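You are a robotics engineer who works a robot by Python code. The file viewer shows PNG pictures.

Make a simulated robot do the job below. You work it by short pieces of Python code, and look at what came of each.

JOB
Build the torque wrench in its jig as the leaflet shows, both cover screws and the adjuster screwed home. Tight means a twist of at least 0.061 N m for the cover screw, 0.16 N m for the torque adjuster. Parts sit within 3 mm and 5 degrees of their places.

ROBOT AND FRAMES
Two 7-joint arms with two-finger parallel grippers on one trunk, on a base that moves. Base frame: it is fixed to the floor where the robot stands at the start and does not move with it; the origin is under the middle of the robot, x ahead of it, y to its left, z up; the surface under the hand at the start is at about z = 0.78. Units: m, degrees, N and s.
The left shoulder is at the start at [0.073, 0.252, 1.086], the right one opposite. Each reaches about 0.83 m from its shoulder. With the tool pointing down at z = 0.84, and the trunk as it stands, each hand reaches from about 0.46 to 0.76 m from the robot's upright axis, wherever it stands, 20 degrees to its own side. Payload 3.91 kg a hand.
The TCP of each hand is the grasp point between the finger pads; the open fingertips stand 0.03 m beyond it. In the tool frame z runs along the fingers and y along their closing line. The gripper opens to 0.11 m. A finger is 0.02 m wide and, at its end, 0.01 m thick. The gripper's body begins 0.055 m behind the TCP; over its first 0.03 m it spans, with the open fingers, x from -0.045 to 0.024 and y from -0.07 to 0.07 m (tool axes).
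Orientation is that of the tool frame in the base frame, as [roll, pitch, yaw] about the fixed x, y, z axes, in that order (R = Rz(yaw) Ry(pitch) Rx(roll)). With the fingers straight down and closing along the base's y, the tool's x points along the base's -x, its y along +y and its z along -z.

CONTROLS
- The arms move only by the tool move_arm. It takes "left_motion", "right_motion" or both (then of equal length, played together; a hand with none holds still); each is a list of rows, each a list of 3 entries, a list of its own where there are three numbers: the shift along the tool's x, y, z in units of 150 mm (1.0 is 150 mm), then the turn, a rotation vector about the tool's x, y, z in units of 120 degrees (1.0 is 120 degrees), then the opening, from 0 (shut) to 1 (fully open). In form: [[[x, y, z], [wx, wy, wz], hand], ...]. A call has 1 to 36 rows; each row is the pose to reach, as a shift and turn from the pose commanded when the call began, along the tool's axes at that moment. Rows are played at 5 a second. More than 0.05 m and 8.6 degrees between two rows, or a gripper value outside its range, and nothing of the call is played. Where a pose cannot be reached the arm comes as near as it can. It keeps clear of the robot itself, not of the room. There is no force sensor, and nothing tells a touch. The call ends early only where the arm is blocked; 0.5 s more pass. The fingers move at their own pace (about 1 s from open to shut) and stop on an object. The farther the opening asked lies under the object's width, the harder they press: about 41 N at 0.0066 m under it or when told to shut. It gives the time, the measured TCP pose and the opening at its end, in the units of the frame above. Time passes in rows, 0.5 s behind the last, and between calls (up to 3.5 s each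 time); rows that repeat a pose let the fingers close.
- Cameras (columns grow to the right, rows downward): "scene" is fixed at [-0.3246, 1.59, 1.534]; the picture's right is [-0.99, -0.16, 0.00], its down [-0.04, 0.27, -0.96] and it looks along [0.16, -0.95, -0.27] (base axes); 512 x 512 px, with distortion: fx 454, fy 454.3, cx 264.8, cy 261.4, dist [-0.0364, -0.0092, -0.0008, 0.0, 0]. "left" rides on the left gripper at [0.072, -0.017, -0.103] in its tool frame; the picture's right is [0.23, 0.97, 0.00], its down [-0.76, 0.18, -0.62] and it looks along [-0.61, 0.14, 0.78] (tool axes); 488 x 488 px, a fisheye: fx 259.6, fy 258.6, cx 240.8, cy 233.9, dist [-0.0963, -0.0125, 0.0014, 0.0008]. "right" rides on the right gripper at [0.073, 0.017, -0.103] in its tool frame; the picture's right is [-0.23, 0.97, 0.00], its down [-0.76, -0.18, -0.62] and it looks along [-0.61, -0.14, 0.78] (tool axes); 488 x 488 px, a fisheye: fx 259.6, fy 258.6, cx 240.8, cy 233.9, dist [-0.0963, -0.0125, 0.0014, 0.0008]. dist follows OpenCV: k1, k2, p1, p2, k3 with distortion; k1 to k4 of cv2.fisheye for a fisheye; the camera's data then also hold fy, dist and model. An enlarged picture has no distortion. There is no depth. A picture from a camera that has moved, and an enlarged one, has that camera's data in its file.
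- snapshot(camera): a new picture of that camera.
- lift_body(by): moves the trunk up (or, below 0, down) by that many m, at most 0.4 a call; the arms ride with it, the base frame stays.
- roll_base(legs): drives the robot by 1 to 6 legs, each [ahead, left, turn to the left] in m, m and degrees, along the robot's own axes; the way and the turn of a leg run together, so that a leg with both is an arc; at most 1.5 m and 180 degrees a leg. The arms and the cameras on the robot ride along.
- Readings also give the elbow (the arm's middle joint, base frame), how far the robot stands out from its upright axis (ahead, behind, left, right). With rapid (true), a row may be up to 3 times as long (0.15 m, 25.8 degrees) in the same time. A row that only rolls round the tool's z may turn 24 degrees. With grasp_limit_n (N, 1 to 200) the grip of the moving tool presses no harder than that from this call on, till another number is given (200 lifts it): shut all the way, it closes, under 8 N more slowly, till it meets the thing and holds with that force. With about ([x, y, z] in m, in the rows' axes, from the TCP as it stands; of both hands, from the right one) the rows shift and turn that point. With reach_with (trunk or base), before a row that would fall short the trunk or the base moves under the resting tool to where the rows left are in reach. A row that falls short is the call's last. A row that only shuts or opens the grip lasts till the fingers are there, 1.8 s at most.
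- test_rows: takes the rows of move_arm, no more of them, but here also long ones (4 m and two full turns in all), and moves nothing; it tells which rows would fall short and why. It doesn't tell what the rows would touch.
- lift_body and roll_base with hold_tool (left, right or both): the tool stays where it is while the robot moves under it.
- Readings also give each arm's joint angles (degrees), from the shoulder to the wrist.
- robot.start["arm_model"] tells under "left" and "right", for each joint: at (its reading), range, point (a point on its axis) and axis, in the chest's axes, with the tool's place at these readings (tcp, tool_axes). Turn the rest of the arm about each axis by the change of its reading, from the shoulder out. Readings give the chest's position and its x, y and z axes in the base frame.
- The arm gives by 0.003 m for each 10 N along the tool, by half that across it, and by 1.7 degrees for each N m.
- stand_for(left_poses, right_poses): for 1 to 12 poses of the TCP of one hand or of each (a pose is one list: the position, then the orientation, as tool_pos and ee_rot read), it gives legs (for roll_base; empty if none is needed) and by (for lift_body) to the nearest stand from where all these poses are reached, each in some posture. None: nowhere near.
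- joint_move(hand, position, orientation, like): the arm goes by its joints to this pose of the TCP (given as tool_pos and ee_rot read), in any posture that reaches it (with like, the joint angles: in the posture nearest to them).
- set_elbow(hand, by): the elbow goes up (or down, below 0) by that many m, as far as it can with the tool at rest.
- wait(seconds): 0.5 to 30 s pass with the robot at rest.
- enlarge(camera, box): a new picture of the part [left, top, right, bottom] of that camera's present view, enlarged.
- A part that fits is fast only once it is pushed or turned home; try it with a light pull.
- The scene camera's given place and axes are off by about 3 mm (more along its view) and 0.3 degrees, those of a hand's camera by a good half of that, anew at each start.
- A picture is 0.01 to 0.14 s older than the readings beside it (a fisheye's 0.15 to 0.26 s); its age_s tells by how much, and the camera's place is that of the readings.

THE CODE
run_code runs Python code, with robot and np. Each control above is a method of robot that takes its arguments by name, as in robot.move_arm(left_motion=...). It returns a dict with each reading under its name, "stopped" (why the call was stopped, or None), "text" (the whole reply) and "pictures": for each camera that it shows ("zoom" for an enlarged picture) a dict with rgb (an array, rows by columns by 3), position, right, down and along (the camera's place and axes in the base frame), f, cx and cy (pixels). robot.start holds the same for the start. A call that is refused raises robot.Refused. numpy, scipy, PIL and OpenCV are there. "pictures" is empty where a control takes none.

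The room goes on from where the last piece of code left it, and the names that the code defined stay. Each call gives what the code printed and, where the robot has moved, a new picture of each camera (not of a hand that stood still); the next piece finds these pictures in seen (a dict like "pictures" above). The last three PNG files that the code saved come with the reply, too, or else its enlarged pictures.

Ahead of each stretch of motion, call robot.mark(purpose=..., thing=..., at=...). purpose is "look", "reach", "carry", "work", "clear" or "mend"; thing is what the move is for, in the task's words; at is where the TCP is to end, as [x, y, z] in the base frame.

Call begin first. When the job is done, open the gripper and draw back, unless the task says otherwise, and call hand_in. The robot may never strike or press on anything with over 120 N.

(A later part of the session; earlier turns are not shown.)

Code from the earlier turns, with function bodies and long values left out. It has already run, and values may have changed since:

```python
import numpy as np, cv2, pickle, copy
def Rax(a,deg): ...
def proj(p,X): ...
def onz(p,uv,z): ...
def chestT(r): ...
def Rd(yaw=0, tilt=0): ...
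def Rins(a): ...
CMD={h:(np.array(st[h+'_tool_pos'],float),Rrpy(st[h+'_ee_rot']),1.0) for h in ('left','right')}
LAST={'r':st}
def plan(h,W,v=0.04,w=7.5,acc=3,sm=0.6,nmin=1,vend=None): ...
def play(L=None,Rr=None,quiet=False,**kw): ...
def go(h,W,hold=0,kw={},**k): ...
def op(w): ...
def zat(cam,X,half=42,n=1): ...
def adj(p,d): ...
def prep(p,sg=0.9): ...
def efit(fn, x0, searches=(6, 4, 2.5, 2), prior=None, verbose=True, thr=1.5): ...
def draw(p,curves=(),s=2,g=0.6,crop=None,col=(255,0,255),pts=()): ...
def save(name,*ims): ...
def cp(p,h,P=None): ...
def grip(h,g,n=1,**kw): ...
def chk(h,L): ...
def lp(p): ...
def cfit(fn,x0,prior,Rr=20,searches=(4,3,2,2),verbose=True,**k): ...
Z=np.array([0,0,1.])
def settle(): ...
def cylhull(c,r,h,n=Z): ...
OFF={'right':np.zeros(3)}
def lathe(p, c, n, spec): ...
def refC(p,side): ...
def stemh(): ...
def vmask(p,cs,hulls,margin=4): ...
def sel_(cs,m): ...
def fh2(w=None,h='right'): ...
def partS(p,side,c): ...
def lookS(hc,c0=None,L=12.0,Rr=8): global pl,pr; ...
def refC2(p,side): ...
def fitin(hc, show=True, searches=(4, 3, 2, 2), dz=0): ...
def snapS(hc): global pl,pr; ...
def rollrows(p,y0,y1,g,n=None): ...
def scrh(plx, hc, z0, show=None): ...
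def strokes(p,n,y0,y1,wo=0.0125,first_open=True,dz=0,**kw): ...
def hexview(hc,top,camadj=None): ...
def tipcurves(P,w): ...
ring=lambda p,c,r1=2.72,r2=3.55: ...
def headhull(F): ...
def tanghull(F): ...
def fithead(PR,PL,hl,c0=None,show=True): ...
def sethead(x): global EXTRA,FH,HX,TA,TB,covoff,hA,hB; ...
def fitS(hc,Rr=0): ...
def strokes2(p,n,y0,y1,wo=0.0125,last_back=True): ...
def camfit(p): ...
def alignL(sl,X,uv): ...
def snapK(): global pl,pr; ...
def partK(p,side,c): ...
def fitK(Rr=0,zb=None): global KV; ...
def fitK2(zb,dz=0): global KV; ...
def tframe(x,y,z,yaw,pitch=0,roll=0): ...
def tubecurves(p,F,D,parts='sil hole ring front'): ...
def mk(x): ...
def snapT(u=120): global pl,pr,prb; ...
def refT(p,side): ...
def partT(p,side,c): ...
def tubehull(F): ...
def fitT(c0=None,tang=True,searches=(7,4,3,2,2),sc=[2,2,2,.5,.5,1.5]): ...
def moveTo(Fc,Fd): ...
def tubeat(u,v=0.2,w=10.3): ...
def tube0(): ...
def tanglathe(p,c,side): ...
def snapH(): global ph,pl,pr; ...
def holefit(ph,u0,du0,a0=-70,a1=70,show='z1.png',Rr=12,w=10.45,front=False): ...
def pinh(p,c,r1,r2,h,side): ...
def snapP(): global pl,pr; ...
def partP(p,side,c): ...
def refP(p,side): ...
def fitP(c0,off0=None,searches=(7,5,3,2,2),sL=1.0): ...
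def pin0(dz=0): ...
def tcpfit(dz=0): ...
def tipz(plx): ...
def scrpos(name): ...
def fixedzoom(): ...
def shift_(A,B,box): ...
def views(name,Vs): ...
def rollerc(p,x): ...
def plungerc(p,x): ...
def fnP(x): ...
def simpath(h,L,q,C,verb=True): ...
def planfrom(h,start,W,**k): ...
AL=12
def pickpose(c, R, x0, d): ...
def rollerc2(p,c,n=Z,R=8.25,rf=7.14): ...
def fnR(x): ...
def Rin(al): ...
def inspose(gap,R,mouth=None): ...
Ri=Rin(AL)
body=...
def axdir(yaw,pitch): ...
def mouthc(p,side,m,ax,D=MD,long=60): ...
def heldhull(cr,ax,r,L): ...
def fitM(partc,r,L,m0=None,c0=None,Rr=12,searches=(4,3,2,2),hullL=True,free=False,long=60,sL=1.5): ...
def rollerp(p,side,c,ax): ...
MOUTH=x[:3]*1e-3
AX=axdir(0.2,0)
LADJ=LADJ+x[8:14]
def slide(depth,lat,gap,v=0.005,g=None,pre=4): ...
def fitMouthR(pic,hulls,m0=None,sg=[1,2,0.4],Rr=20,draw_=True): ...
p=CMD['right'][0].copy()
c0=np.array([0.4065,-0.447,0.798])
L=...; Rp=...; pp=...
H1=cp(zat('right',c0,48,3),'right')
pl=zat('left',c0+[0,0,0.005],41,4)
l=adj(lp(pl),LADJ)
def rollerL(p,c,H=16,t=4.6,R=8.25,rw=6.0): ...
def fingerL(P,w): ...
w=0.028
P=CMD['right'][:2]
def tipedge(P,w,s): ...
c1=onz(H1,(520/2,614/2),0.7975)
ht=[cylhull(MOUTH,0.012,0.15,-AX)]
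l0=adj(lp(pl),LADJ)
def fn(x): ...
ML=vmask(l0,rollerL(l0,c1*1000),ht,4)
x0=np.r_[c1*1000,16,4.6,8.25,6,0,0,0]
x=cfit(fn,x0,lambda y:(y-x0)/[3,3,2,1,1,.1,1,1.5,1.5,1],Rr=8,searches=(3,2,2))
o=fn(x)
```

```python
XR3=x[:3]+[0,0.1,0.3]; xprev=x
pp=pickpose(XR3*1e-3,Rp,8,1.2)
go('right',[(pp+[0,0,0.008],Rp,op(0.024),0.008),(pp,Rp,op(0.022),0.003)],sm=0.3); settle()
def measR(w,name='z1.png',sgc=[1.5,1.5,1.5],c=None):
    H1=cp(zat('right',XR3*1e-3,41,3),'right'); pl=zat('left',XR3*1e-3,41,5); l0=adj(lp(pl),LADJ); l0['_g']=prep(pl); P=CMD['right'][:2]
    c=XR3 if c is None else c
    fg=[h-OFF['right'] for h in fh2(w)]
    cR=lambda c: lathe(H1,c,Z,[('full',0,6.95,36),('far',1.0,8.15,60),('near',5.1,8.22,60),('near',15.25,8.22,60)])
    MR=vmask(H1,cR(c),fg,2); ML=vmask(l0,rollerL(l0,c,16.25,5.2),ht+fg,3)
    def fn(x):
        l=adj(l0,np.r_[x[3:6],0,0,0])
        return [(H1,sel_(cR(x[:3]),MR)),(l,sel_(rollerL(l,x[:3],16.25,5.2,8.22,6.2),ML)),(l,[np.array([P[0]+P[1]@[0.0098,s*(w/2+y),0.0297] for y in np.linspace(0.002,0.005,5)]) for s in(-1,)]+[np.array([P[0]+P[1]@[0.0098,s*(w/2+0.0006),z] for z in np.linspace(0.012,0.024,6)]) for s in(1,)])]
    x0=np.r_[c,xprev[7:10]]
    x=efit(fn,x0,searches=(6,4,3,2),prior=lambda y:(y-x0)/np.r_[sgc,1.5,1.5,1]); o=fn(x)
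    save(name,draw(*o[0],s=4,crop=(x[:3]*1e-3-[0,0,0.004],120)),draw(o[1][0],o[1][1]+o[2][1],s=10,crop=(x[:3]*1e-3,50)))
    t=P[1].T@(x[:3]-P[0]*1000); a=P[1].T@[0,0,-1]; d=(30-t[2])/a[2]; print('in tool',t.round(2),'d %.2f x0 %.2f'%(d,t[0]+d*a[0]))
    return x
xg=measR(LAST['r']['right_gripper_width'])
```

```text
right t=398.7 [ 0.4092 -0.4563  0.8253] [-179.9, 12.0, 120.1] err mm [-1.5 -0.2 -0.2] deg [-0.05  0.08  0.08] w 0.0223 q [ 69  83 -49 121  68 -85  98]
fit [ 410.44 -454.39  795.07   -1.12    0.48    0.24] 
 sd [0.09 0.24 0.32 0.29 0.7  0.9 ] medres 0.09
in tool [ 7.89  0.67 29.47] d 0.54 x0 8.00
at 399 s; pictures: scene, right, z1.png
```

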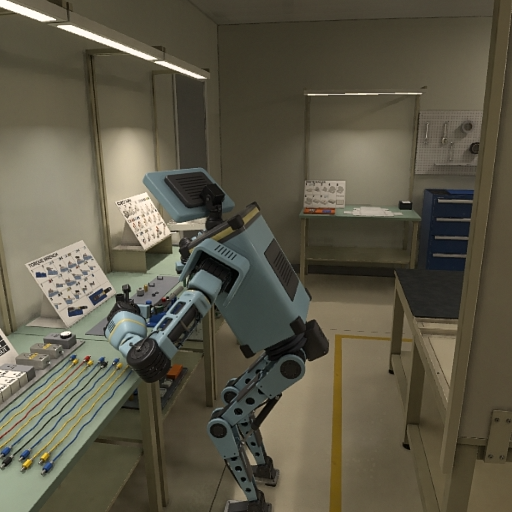

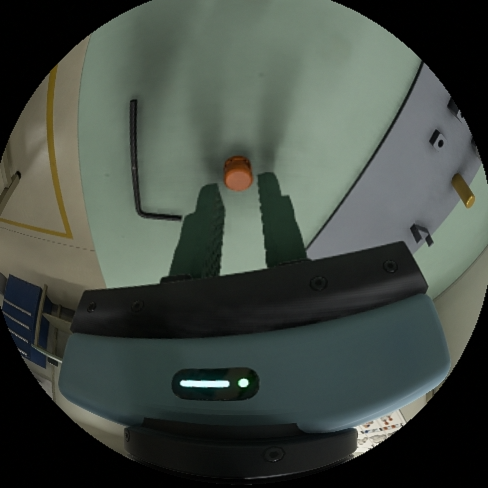

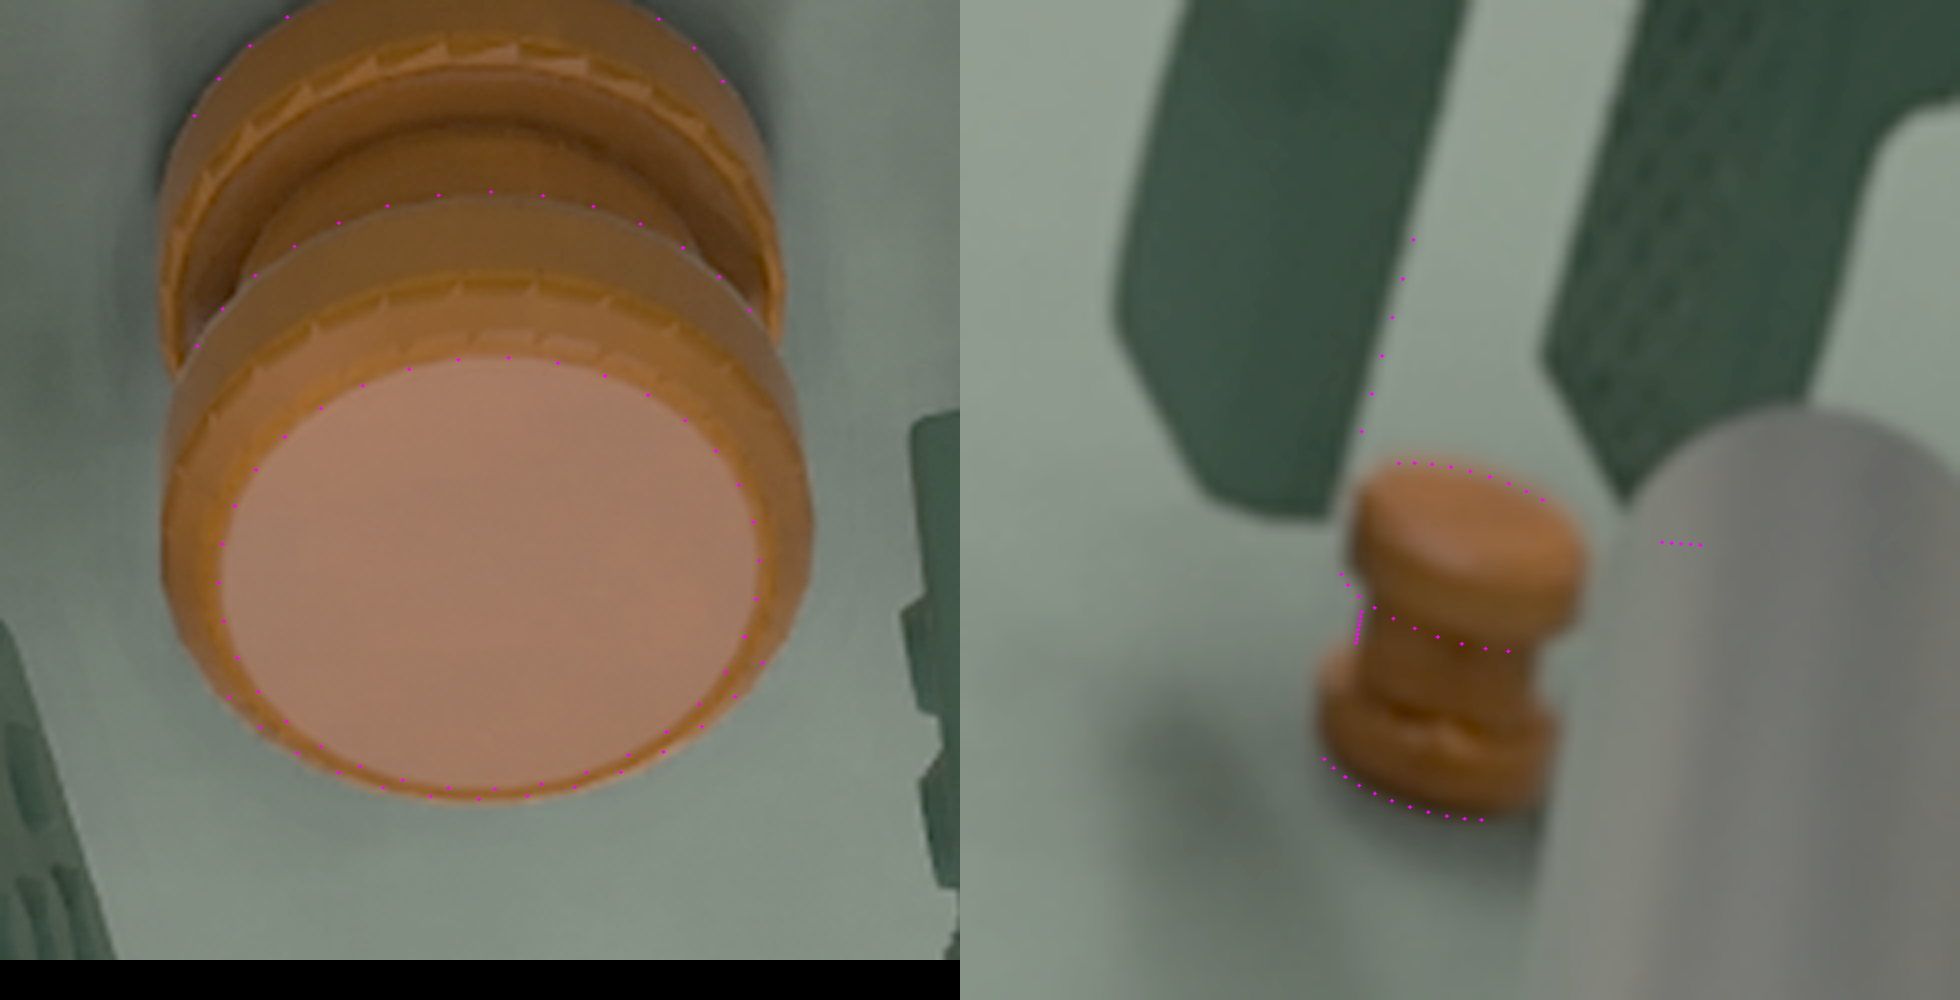

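```python
def measR(w,name='z1.png',sgc=[1.5,1.5,1.5],c=None):
    H1=cp(zat('right',XR3*1e-3-[0,0,0.004],44,3),'right'); pl=zat('left',XR3*1e-3,41,5); l0=adj(lp(pl),LADJ); l0['_g']=prep(pl); P=CMD['right'][:2]
    c=XR3 if c is None else c
    fg=[h-OFF['right'] for h in fh2(w)]
    cR=lambda c: lathe(H1,c,Z,[('full',0,6.95,36),('far',1.0,8.15,60),('near',5.1,8.22,60),('near',15.25,8.22,60)])
    cL=lambda l,c: lathe(l,c,Z,[('far',0.3,7.7,65),('near',4.9,8.22,75),('sil',1.8,8.22,4.3),('sil',12,8.22,14.5),('near',11.2,7.0,50)][:4])
    MR=vmask(H1,cR(c),fg,2); ML=vmask(l0,cL(l0,c),ht+fg,2)
    def fn(x):
        l=adj(l0,np.r_[x[3:6],0,0,0])
        return [(H1,sel_(cR(x[:3]),MR)),(l,sel_(cL(l,x[:3]),ML)),(l,[np.array([P[0]+P[1]@[0.0098,s*(w/2+y),0.0297] for y in np.linspace(0.0025,0.006,7)]) for s in(1,)]+[np.array([P[0]+P[1]@[0.0098,s*(w/2+0.0006),z] for z in np.linspace(0.012,0.024,6)]) for s in(1,)])]
    x0=np.r_[c,xprev[7:10]]
    x=efit(fn,x0,searches=(5,4,3,2),prior=lambda y:(y-x0)/np.r_[sgc,1.5,1.5,1]); o=fn(x)
    save(name,draw(*o[0],s=4,crop=(x[:3]*1e-3-[0,0,0.004],120)),draw(o[1][0],o[1][1]+o[2][1],s=10,crop=(x[:3]*1e-3,50)))
    t=P[1].T@(x[:3]-P[0]*1000); a=P[1].T@[0,0,-1]; d=(30-t[2])/a[2]; print('in tool',t.round(2),'d %.2f x0 %.2f'%(d,t[0]+d*a[0]))
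    return x
xg=measR(0.022,c=xg[:3])
```

```text
fit [ 410.4  -454.39  794.99   -1.18    0.45    0.13] 
 sd [0.08 0.21 0.29 0.29 0.69 0.9 ] medres 0.04
in tool [ 7.93  0.62 29.54] d 0.47 x0 8.03
at 399 s; pictures: z1.png
```

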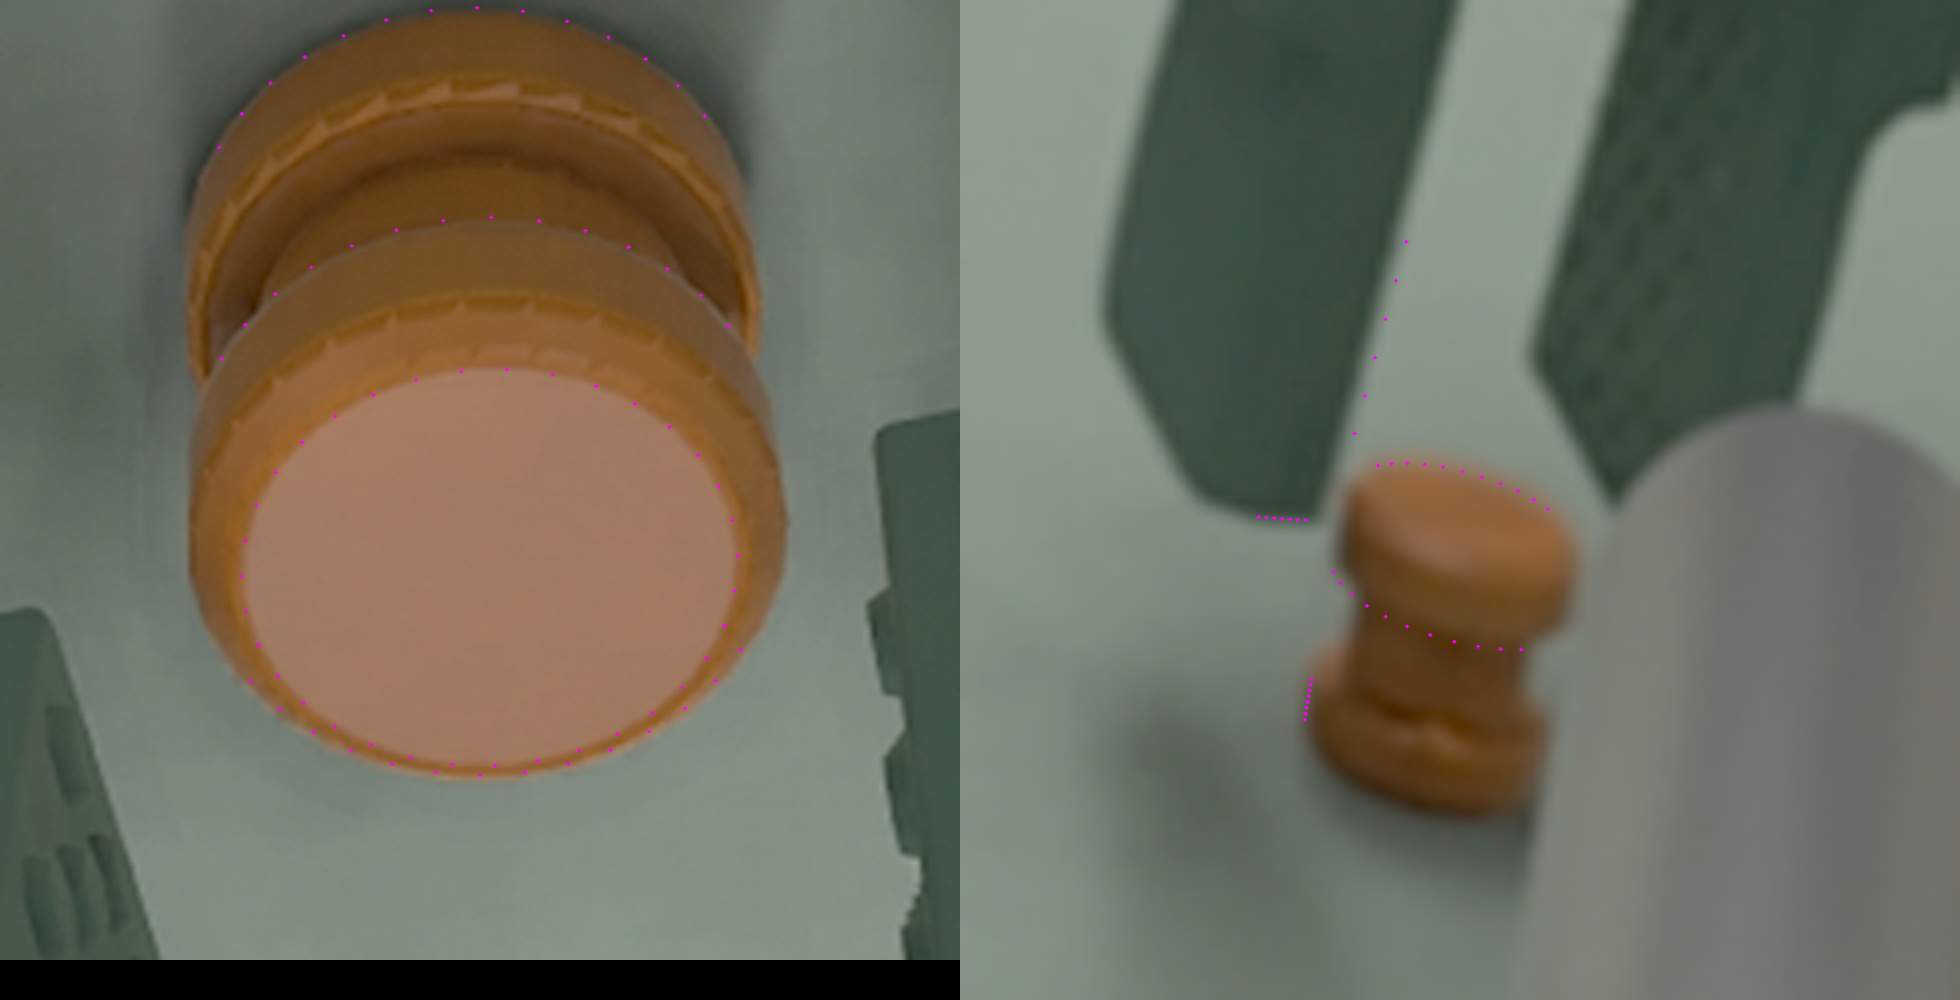

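```python
p=CMD['right'][0]
go('right',[(p+[0,0,-0.0019]+Rp[:,1]*0.0005+Rp[:,0]*0.0002,Rp,op(0.022),0.003)]); settle()
xg=measR(0.022,c=xg[:3])
```

```text
right t=399.8 [ 0.4106 -0.4552  0.8242] [-179.9, 12.0, 120.1] err mm [-0.4  0.5  0.6] deg [-0.05  0.08  0.08] w 0.0223 q [ 69  83 -49 121  68 -85  98]
fit [ 409.96 -454.93  795.06   -0.65    0.34    0.11] 
 sd [0.08 0.21 0.28 0.28 0.68 0.9 ] medres 0.06
in tool [ 7.08 -0.52 27.67] d 2.39 x0 7.57
at 400 s; pictures: scene, z1.png
```

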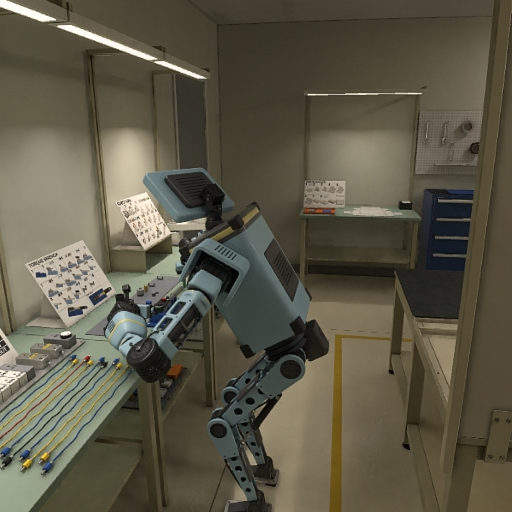

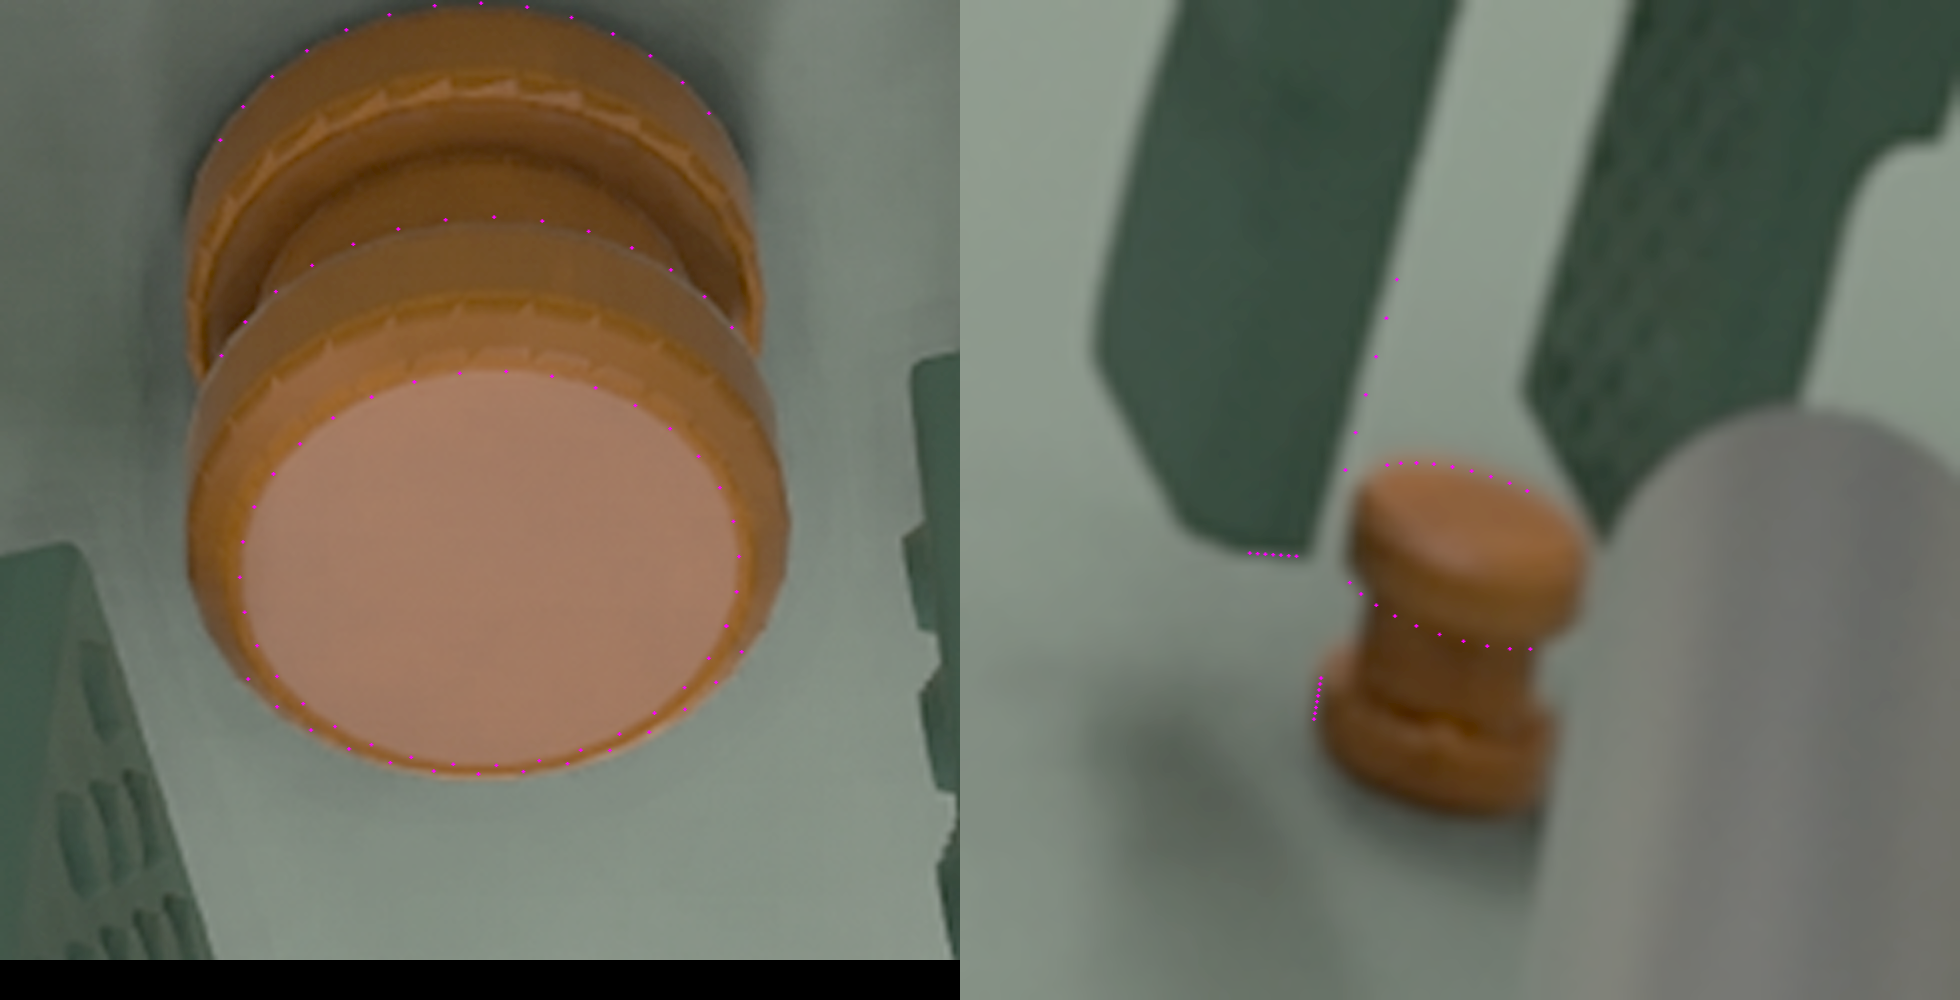

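```python
grip('right',0,grasp_limit_n=12); settle()
xg=measR(LAST['r']['right_gripper_width']+0.0005,c=xg[:3]+Rp[:,1]*0.5); Hg2=cp(zat('right',XR3*1e-3,41,3),'right')
```

```text
right t=401.1 [ 0.4105 -0.4552  0.824 ] [-179.9, 12.0, 120.1] err mm [-0.5  0.5  0.4] deg [-0.05  0.08  0.08] w 0.016 q [ 69  83 -49 121  68 -85  98]
fit [ 410.43 -454.7   795.04   -0.75    0.35    0.11] 
 sd [0.08 0.22 0.29 0.28 0.69 0.9 ] medres 0.03
in tool [ 7.05 -0.   27.69] d 2.36 x0 7.54
at 402 s; pictures: scene, right, z1.png
```

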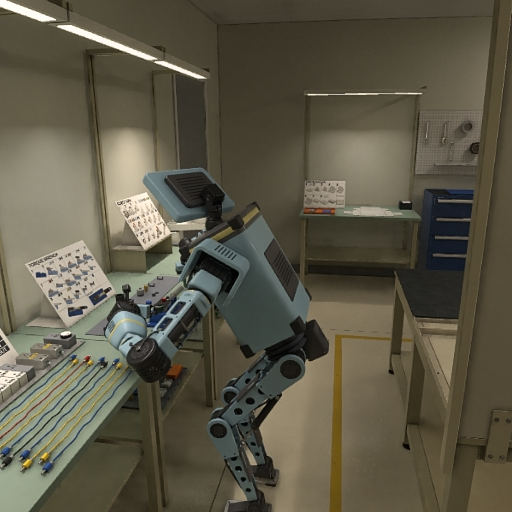

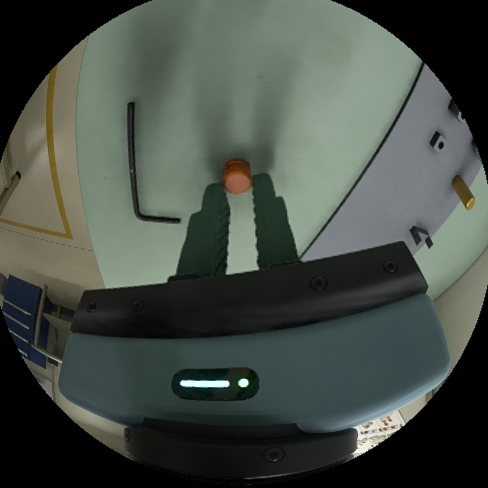

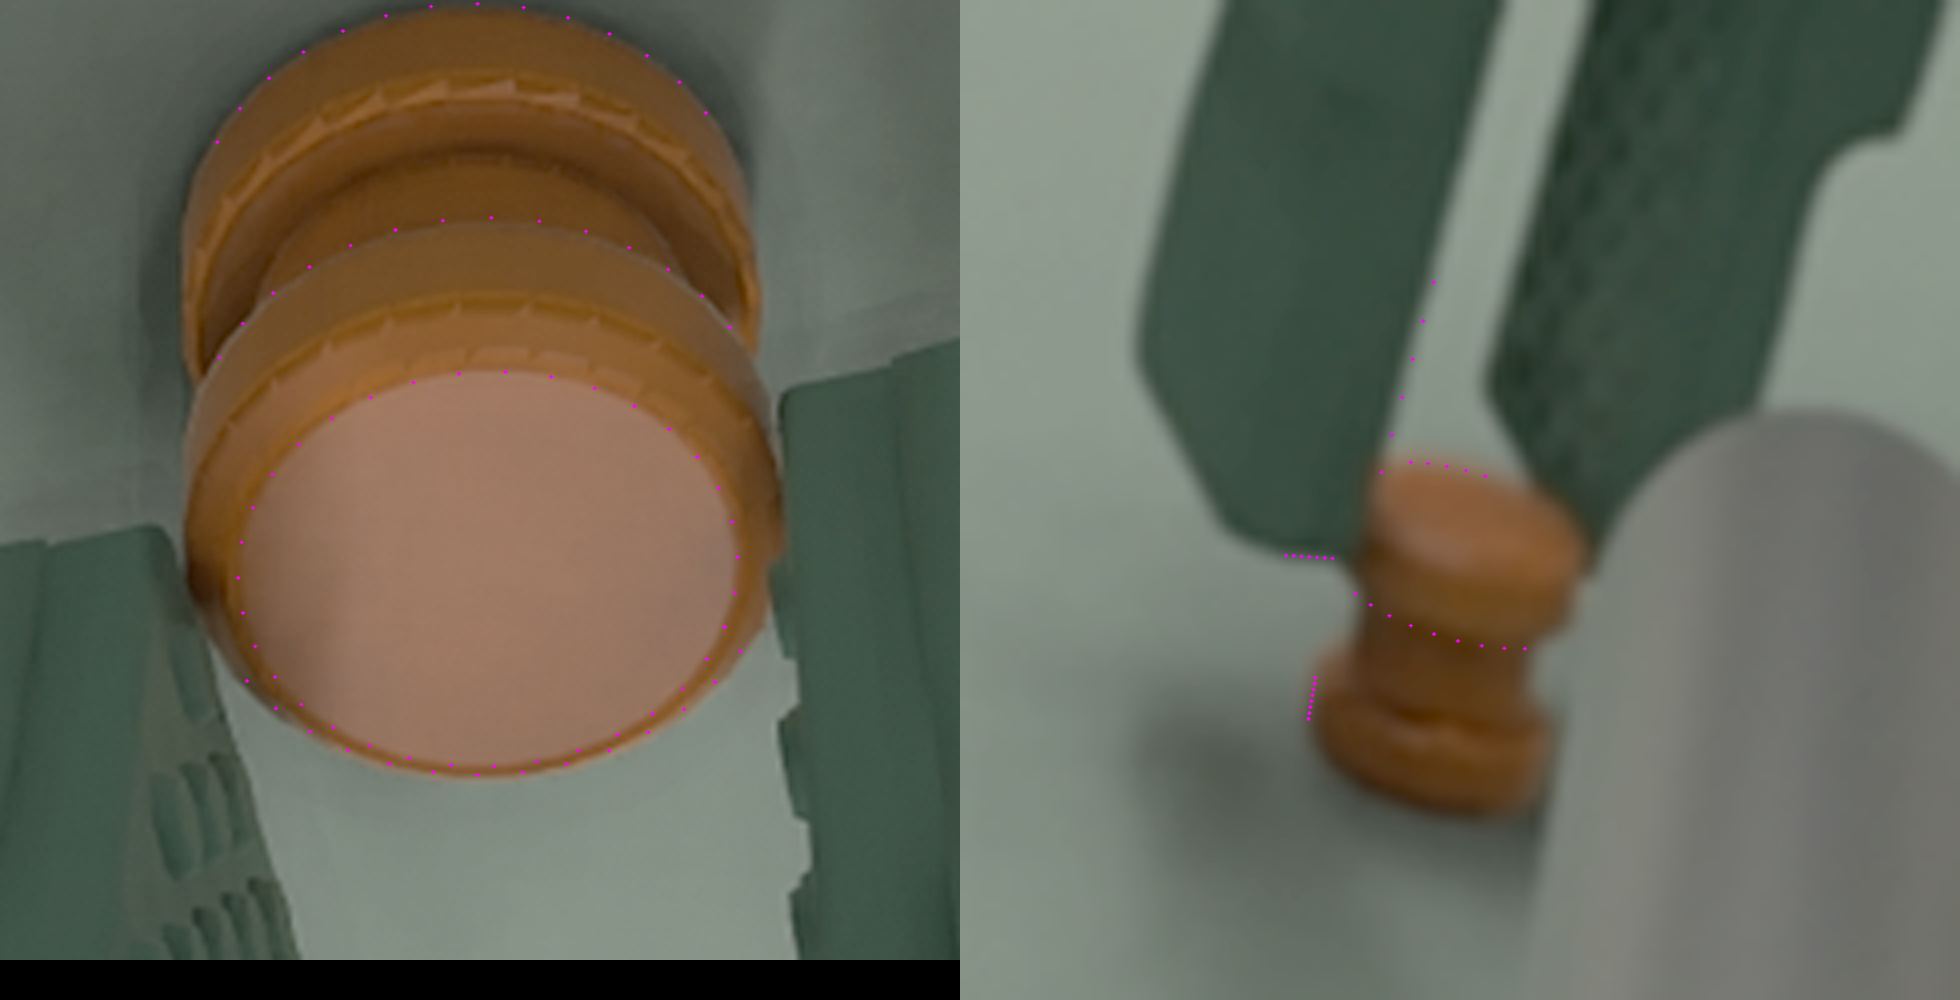

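```python
pp=CMD['right'][0].copy()
INH={'c':Rp.T@(xg[:3]*1e-3-pp),'a':Rp.T@np.array([0,0,-1.]),'L':16.1}
MOUTH=np.array([0.3913,-0.3100,0.8398]); Ri=Rax(Z,0.2)@Rins(AL); pi=inspose(10,Ri)
W=[(pp+[0,0,0.03],Rp,0,0.012),(pi-AX*0.025+[0.002,0,0.012],Ri,0),(pi,Ri,0,0.012)]
L=plan('right',W,w=7); print(len(L),chk('right',L),min((p+body@R.T)[:,2].min() for p,R,g in L))
robot.mark(purpose='mend',thing='orange roller',at=inspose(-13.3,Ri).tolist())
play(None,L); settle()
pr=zat('right',MOUTH-AX*0.011,50,3); pl=zat('left',MOUTH-AX*0.015,41,3)
def rollerp(p,side,c,ax):
    if side=='right': return lathe(p,c,-ax,[('full',0,6.95,36),('far',1.0,8.15,60),('near',5.0,8.22,60),('near',15.1,8.22,60)])
    return lathe(p,c,-ax,[('near',1.2,8.22,70),('near',11.4,8.22,70)])
x,gap,lat=fitM(rollerp,8.25,16.1)
```

```text
22 every row is in reach 0.806081451249766
right t=406.4 [ 0.3919 -0.3645  0.8376] [180.0, -78.0, 90.0] err mm [ 0.4  0.2 -1.1] deg [-0.  -0.  -0.2] w 0.0163 q [ 56  81 -54  94 164 -74  64]
mouth [ 390.4  -308.94  839.02] yaw,pitch [0.07 0.21] inhand [ 7.31 -0.01 27.45] adjL [ 0.04  0.31  0.3  -0.02 -0.01 -0.02] [9.8  8.88]
gap 11.24 move sideways [-0.91  0.   -1.13]
at 407 s; pictures: scene, right, z1.png
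```

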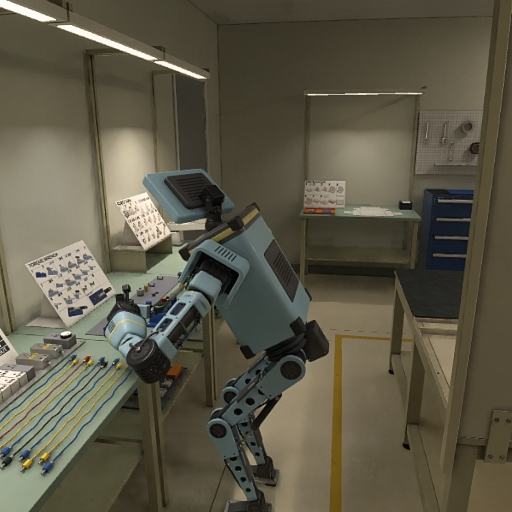

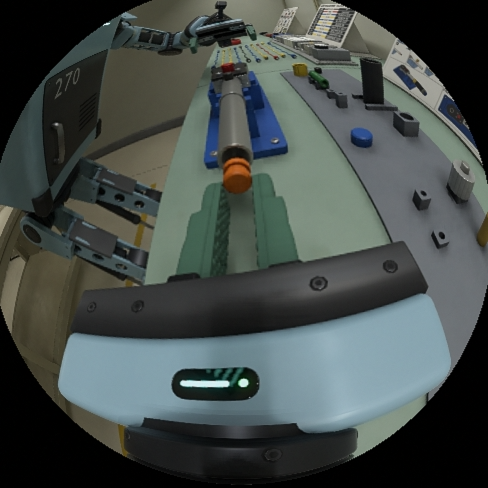

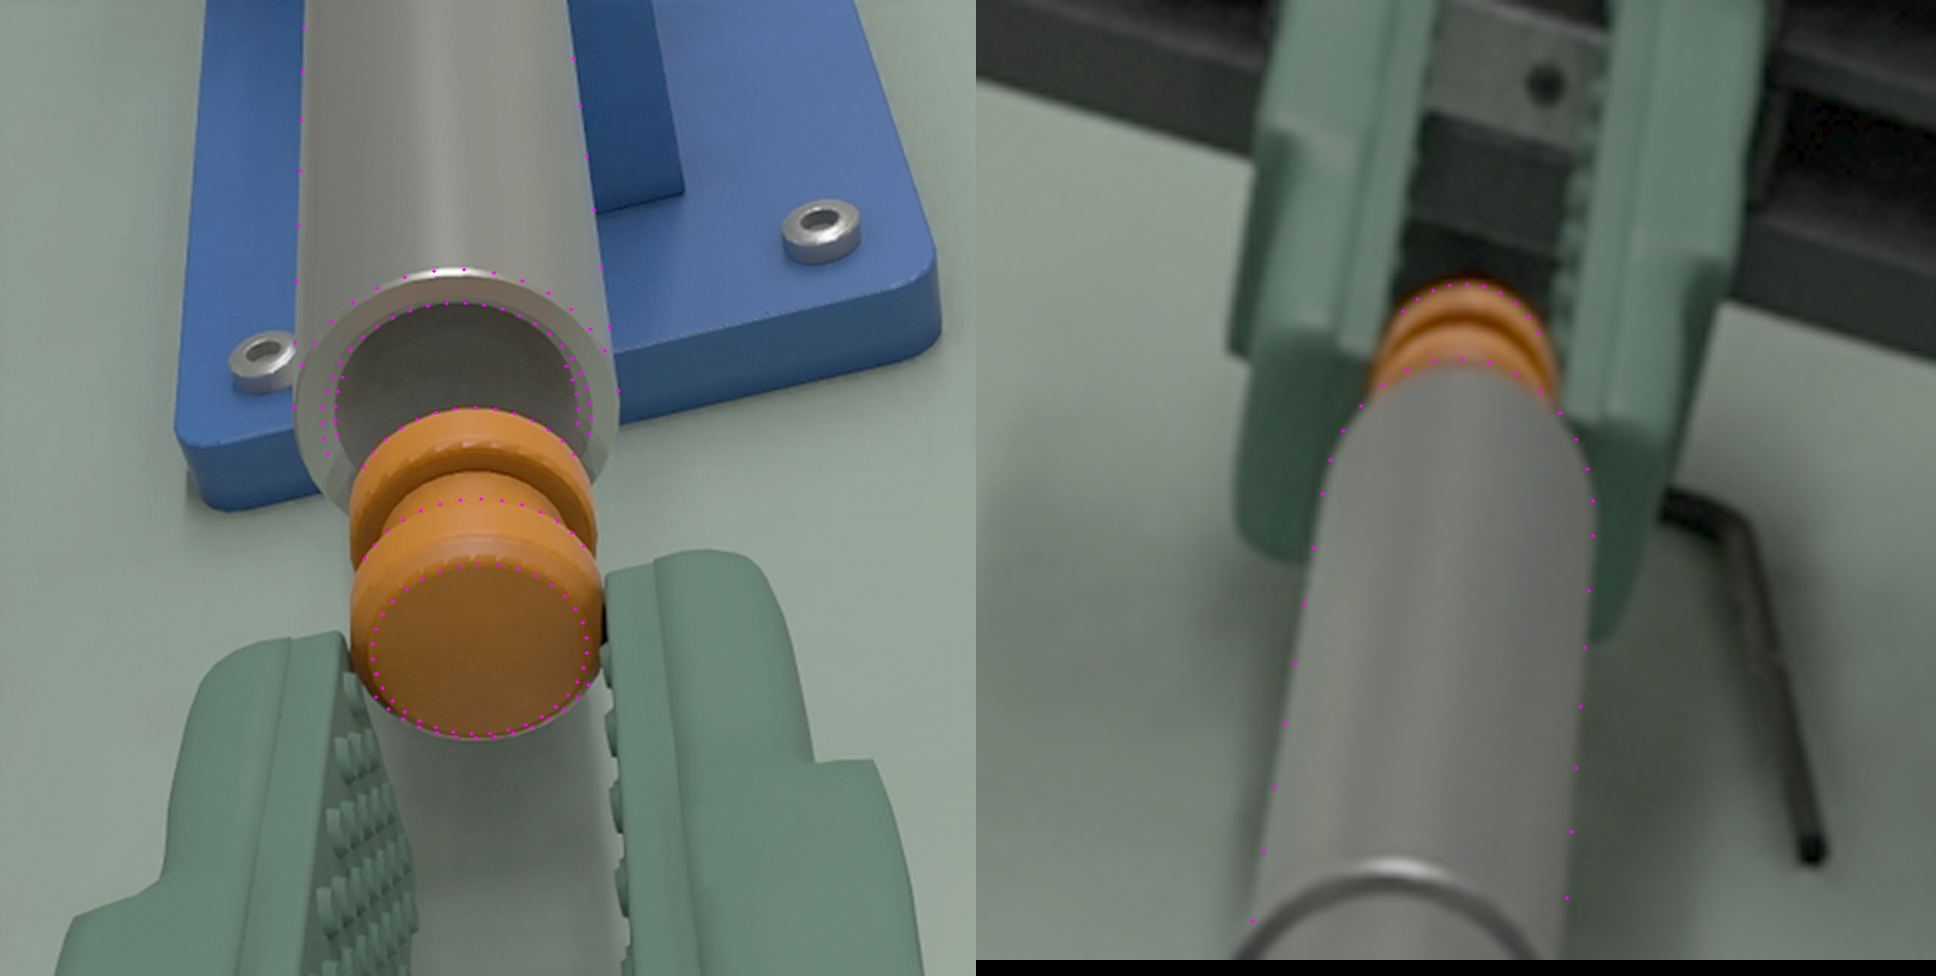

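```python
INH['c']=Ri.T@(x[5:8]*1e-3-CMD['right'][0]); MOUTH=x[:3]*1e-3
slide(-1.0,lat*0.85,gap,v=0.004)
pr=zat('right',MOUTH-AX*0.006,44,3); pl=zat('left',MOUTH-AX*0.01,41,4)
x,gap,lat=fitM(rollerp,8.25,16.1,Rr=6)
```

```text
right t=408.2 [ 0.3902 -0.3541  0.8371] [-179.8, -78.0, 89.7] err mm [-0.5  0.3 -0.6] deg [ 0.    0.04 -0.3 ] w 0.0163 q [ 56  81 -54  96 164 -72  65]
mouth [ 390.46 -309.64  838.99] yaw,pitch [0.35 0.19] inhand [ 7.25  0.04 27.36] adjL [ 0.17  0.91  0.59 -0.04 -0.01 -0.02] [9.8  8.88]
gap 0.40 move sideways [-0.11 -0.   -0.12]
at 409 s; pictures: scene, right, z1.png
```

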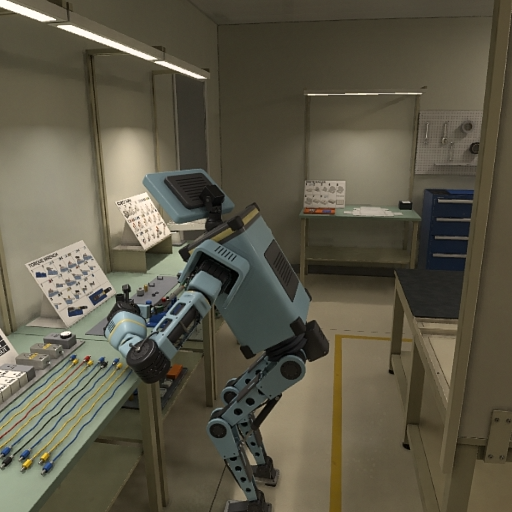

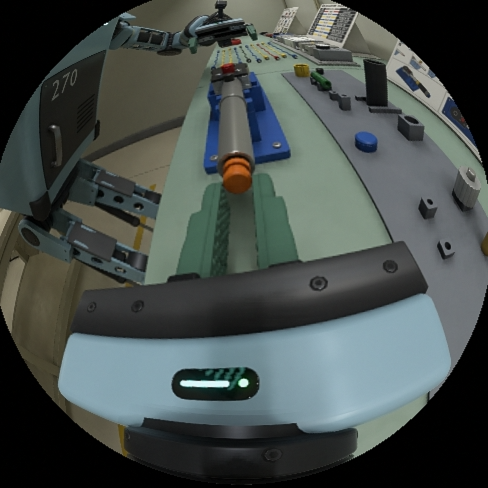

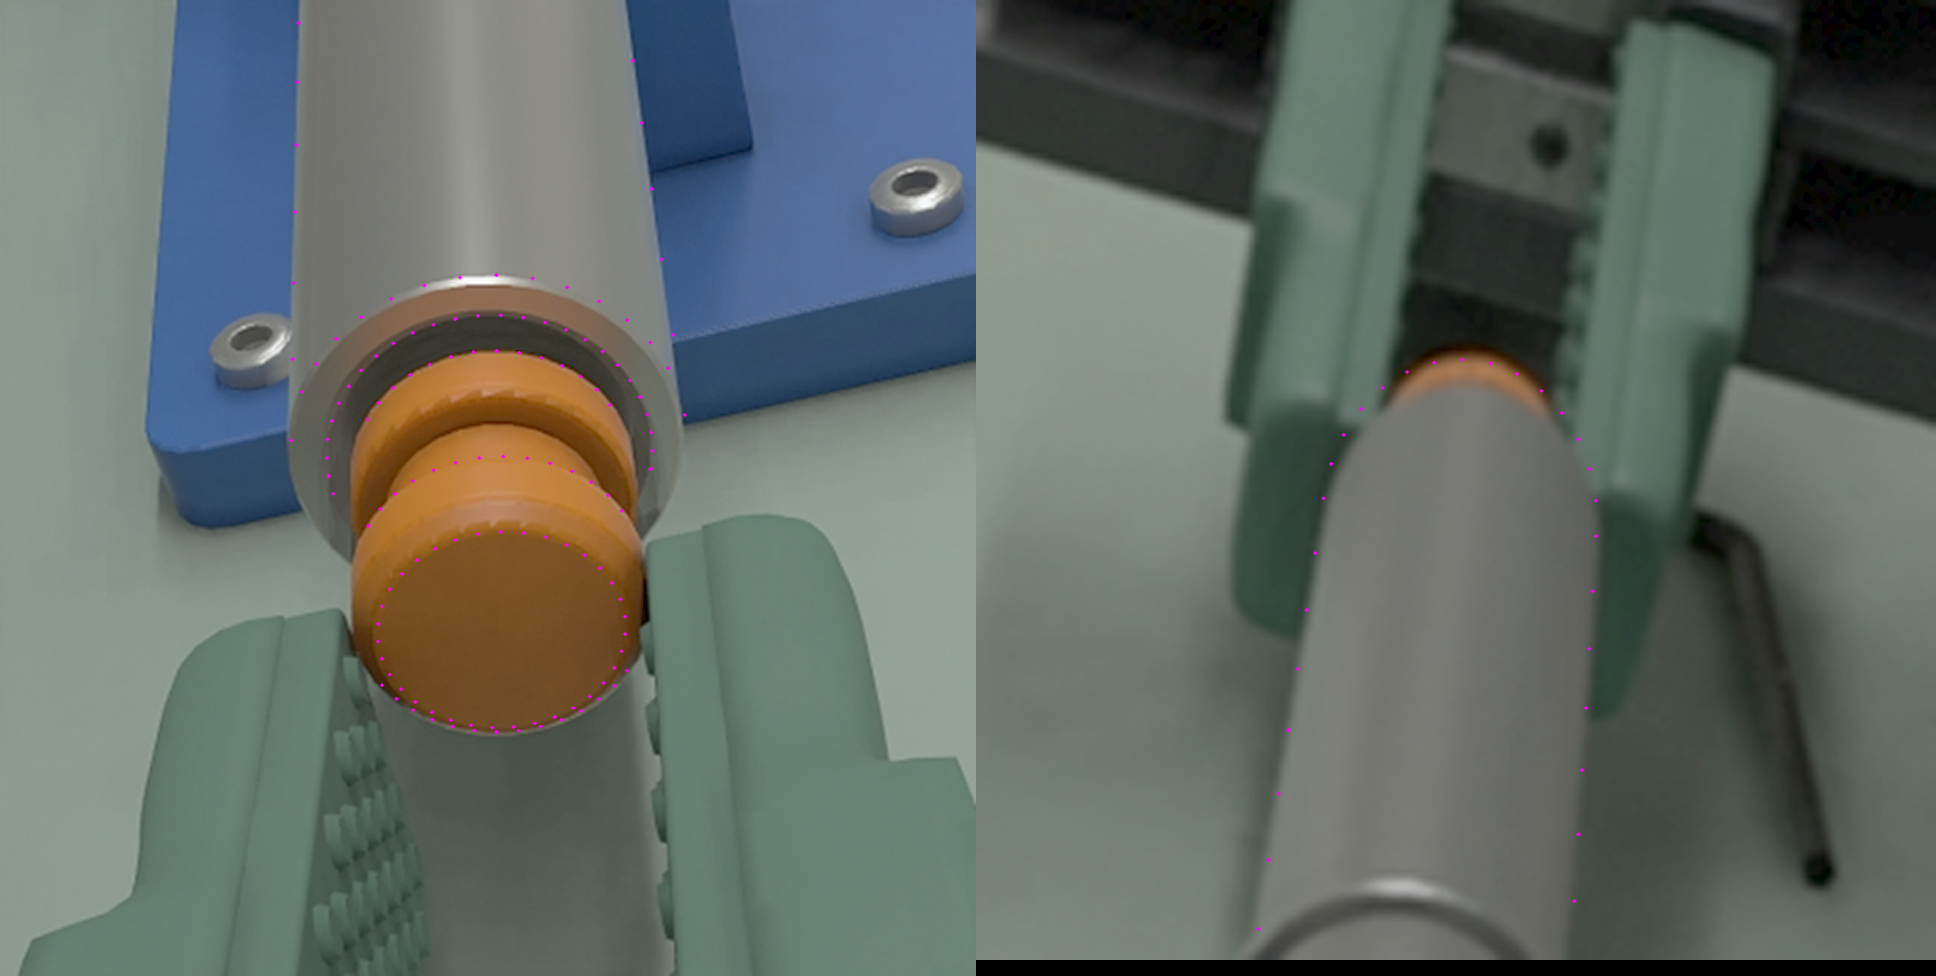

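```python
MOUTH=x[:3]*1e-3; p=CMD['right'][0]
go('right',[(p+AX*(gap+14.2)*1e-3+[0,0,-0.0002],Ri,0,0.003)]); settle()
def depthR(m0,show=True):
    pr=zat('right',MOUTH-AX*0.001,41,3)
    cr=(CMD['right'][0]+Ri@INH['c'])*1000; fg=[h-OFF['right'] for h in fh2()]
    xm,a,cs=fitMouthR(pr,fg+heldhull(cr,AX,7,2),m0=m0)
    def fn(x): 
        n=-(Rax([1,0,0],x[3])@AX); return [(a,lathe(a,x[:3],n,[('near',0,6.95,60),('far',0,6.95,50),('near',5.0,8.22,55)]))]
    x0=np.r_[cr,0]; xr=efit(fn,x0,searches=(7,4,2),prior=lambda y:(y-x0)/[.3,.3,.5,8],verbose=False); print('roller shift',(xr-x0).round(2))
    print(xm, 'depth',((xr[:3]+AX*16.1)-xm)@AX)
    save('z1.png',draw(a,cs+fn(xr)[0][1],s=4,crop=(MOUTH-AX*0.001,125)),draw(a,s=4,crop=(MOUTH-AX*0.001,125))); return xm
xm=depthR(MOUTH*1000+[0,0.8,0])
```

```text
right t=410.3 [ 0.3905 -0.339   0.8366] [-180.0, -78.0, 90.0] err mm [-0.1  0.8 -0.9] deg [-0.  -0.  -0.2] w 0.0163 q [ 56  81 -54  98 163 -70  66]
roller shift [-0.03 -0.    0.16 -5.76]
[ 390.0945 -308.3428  839.4535] depth 12.999782162336833
at 411 s; pictures: scene, right, z1.png
```

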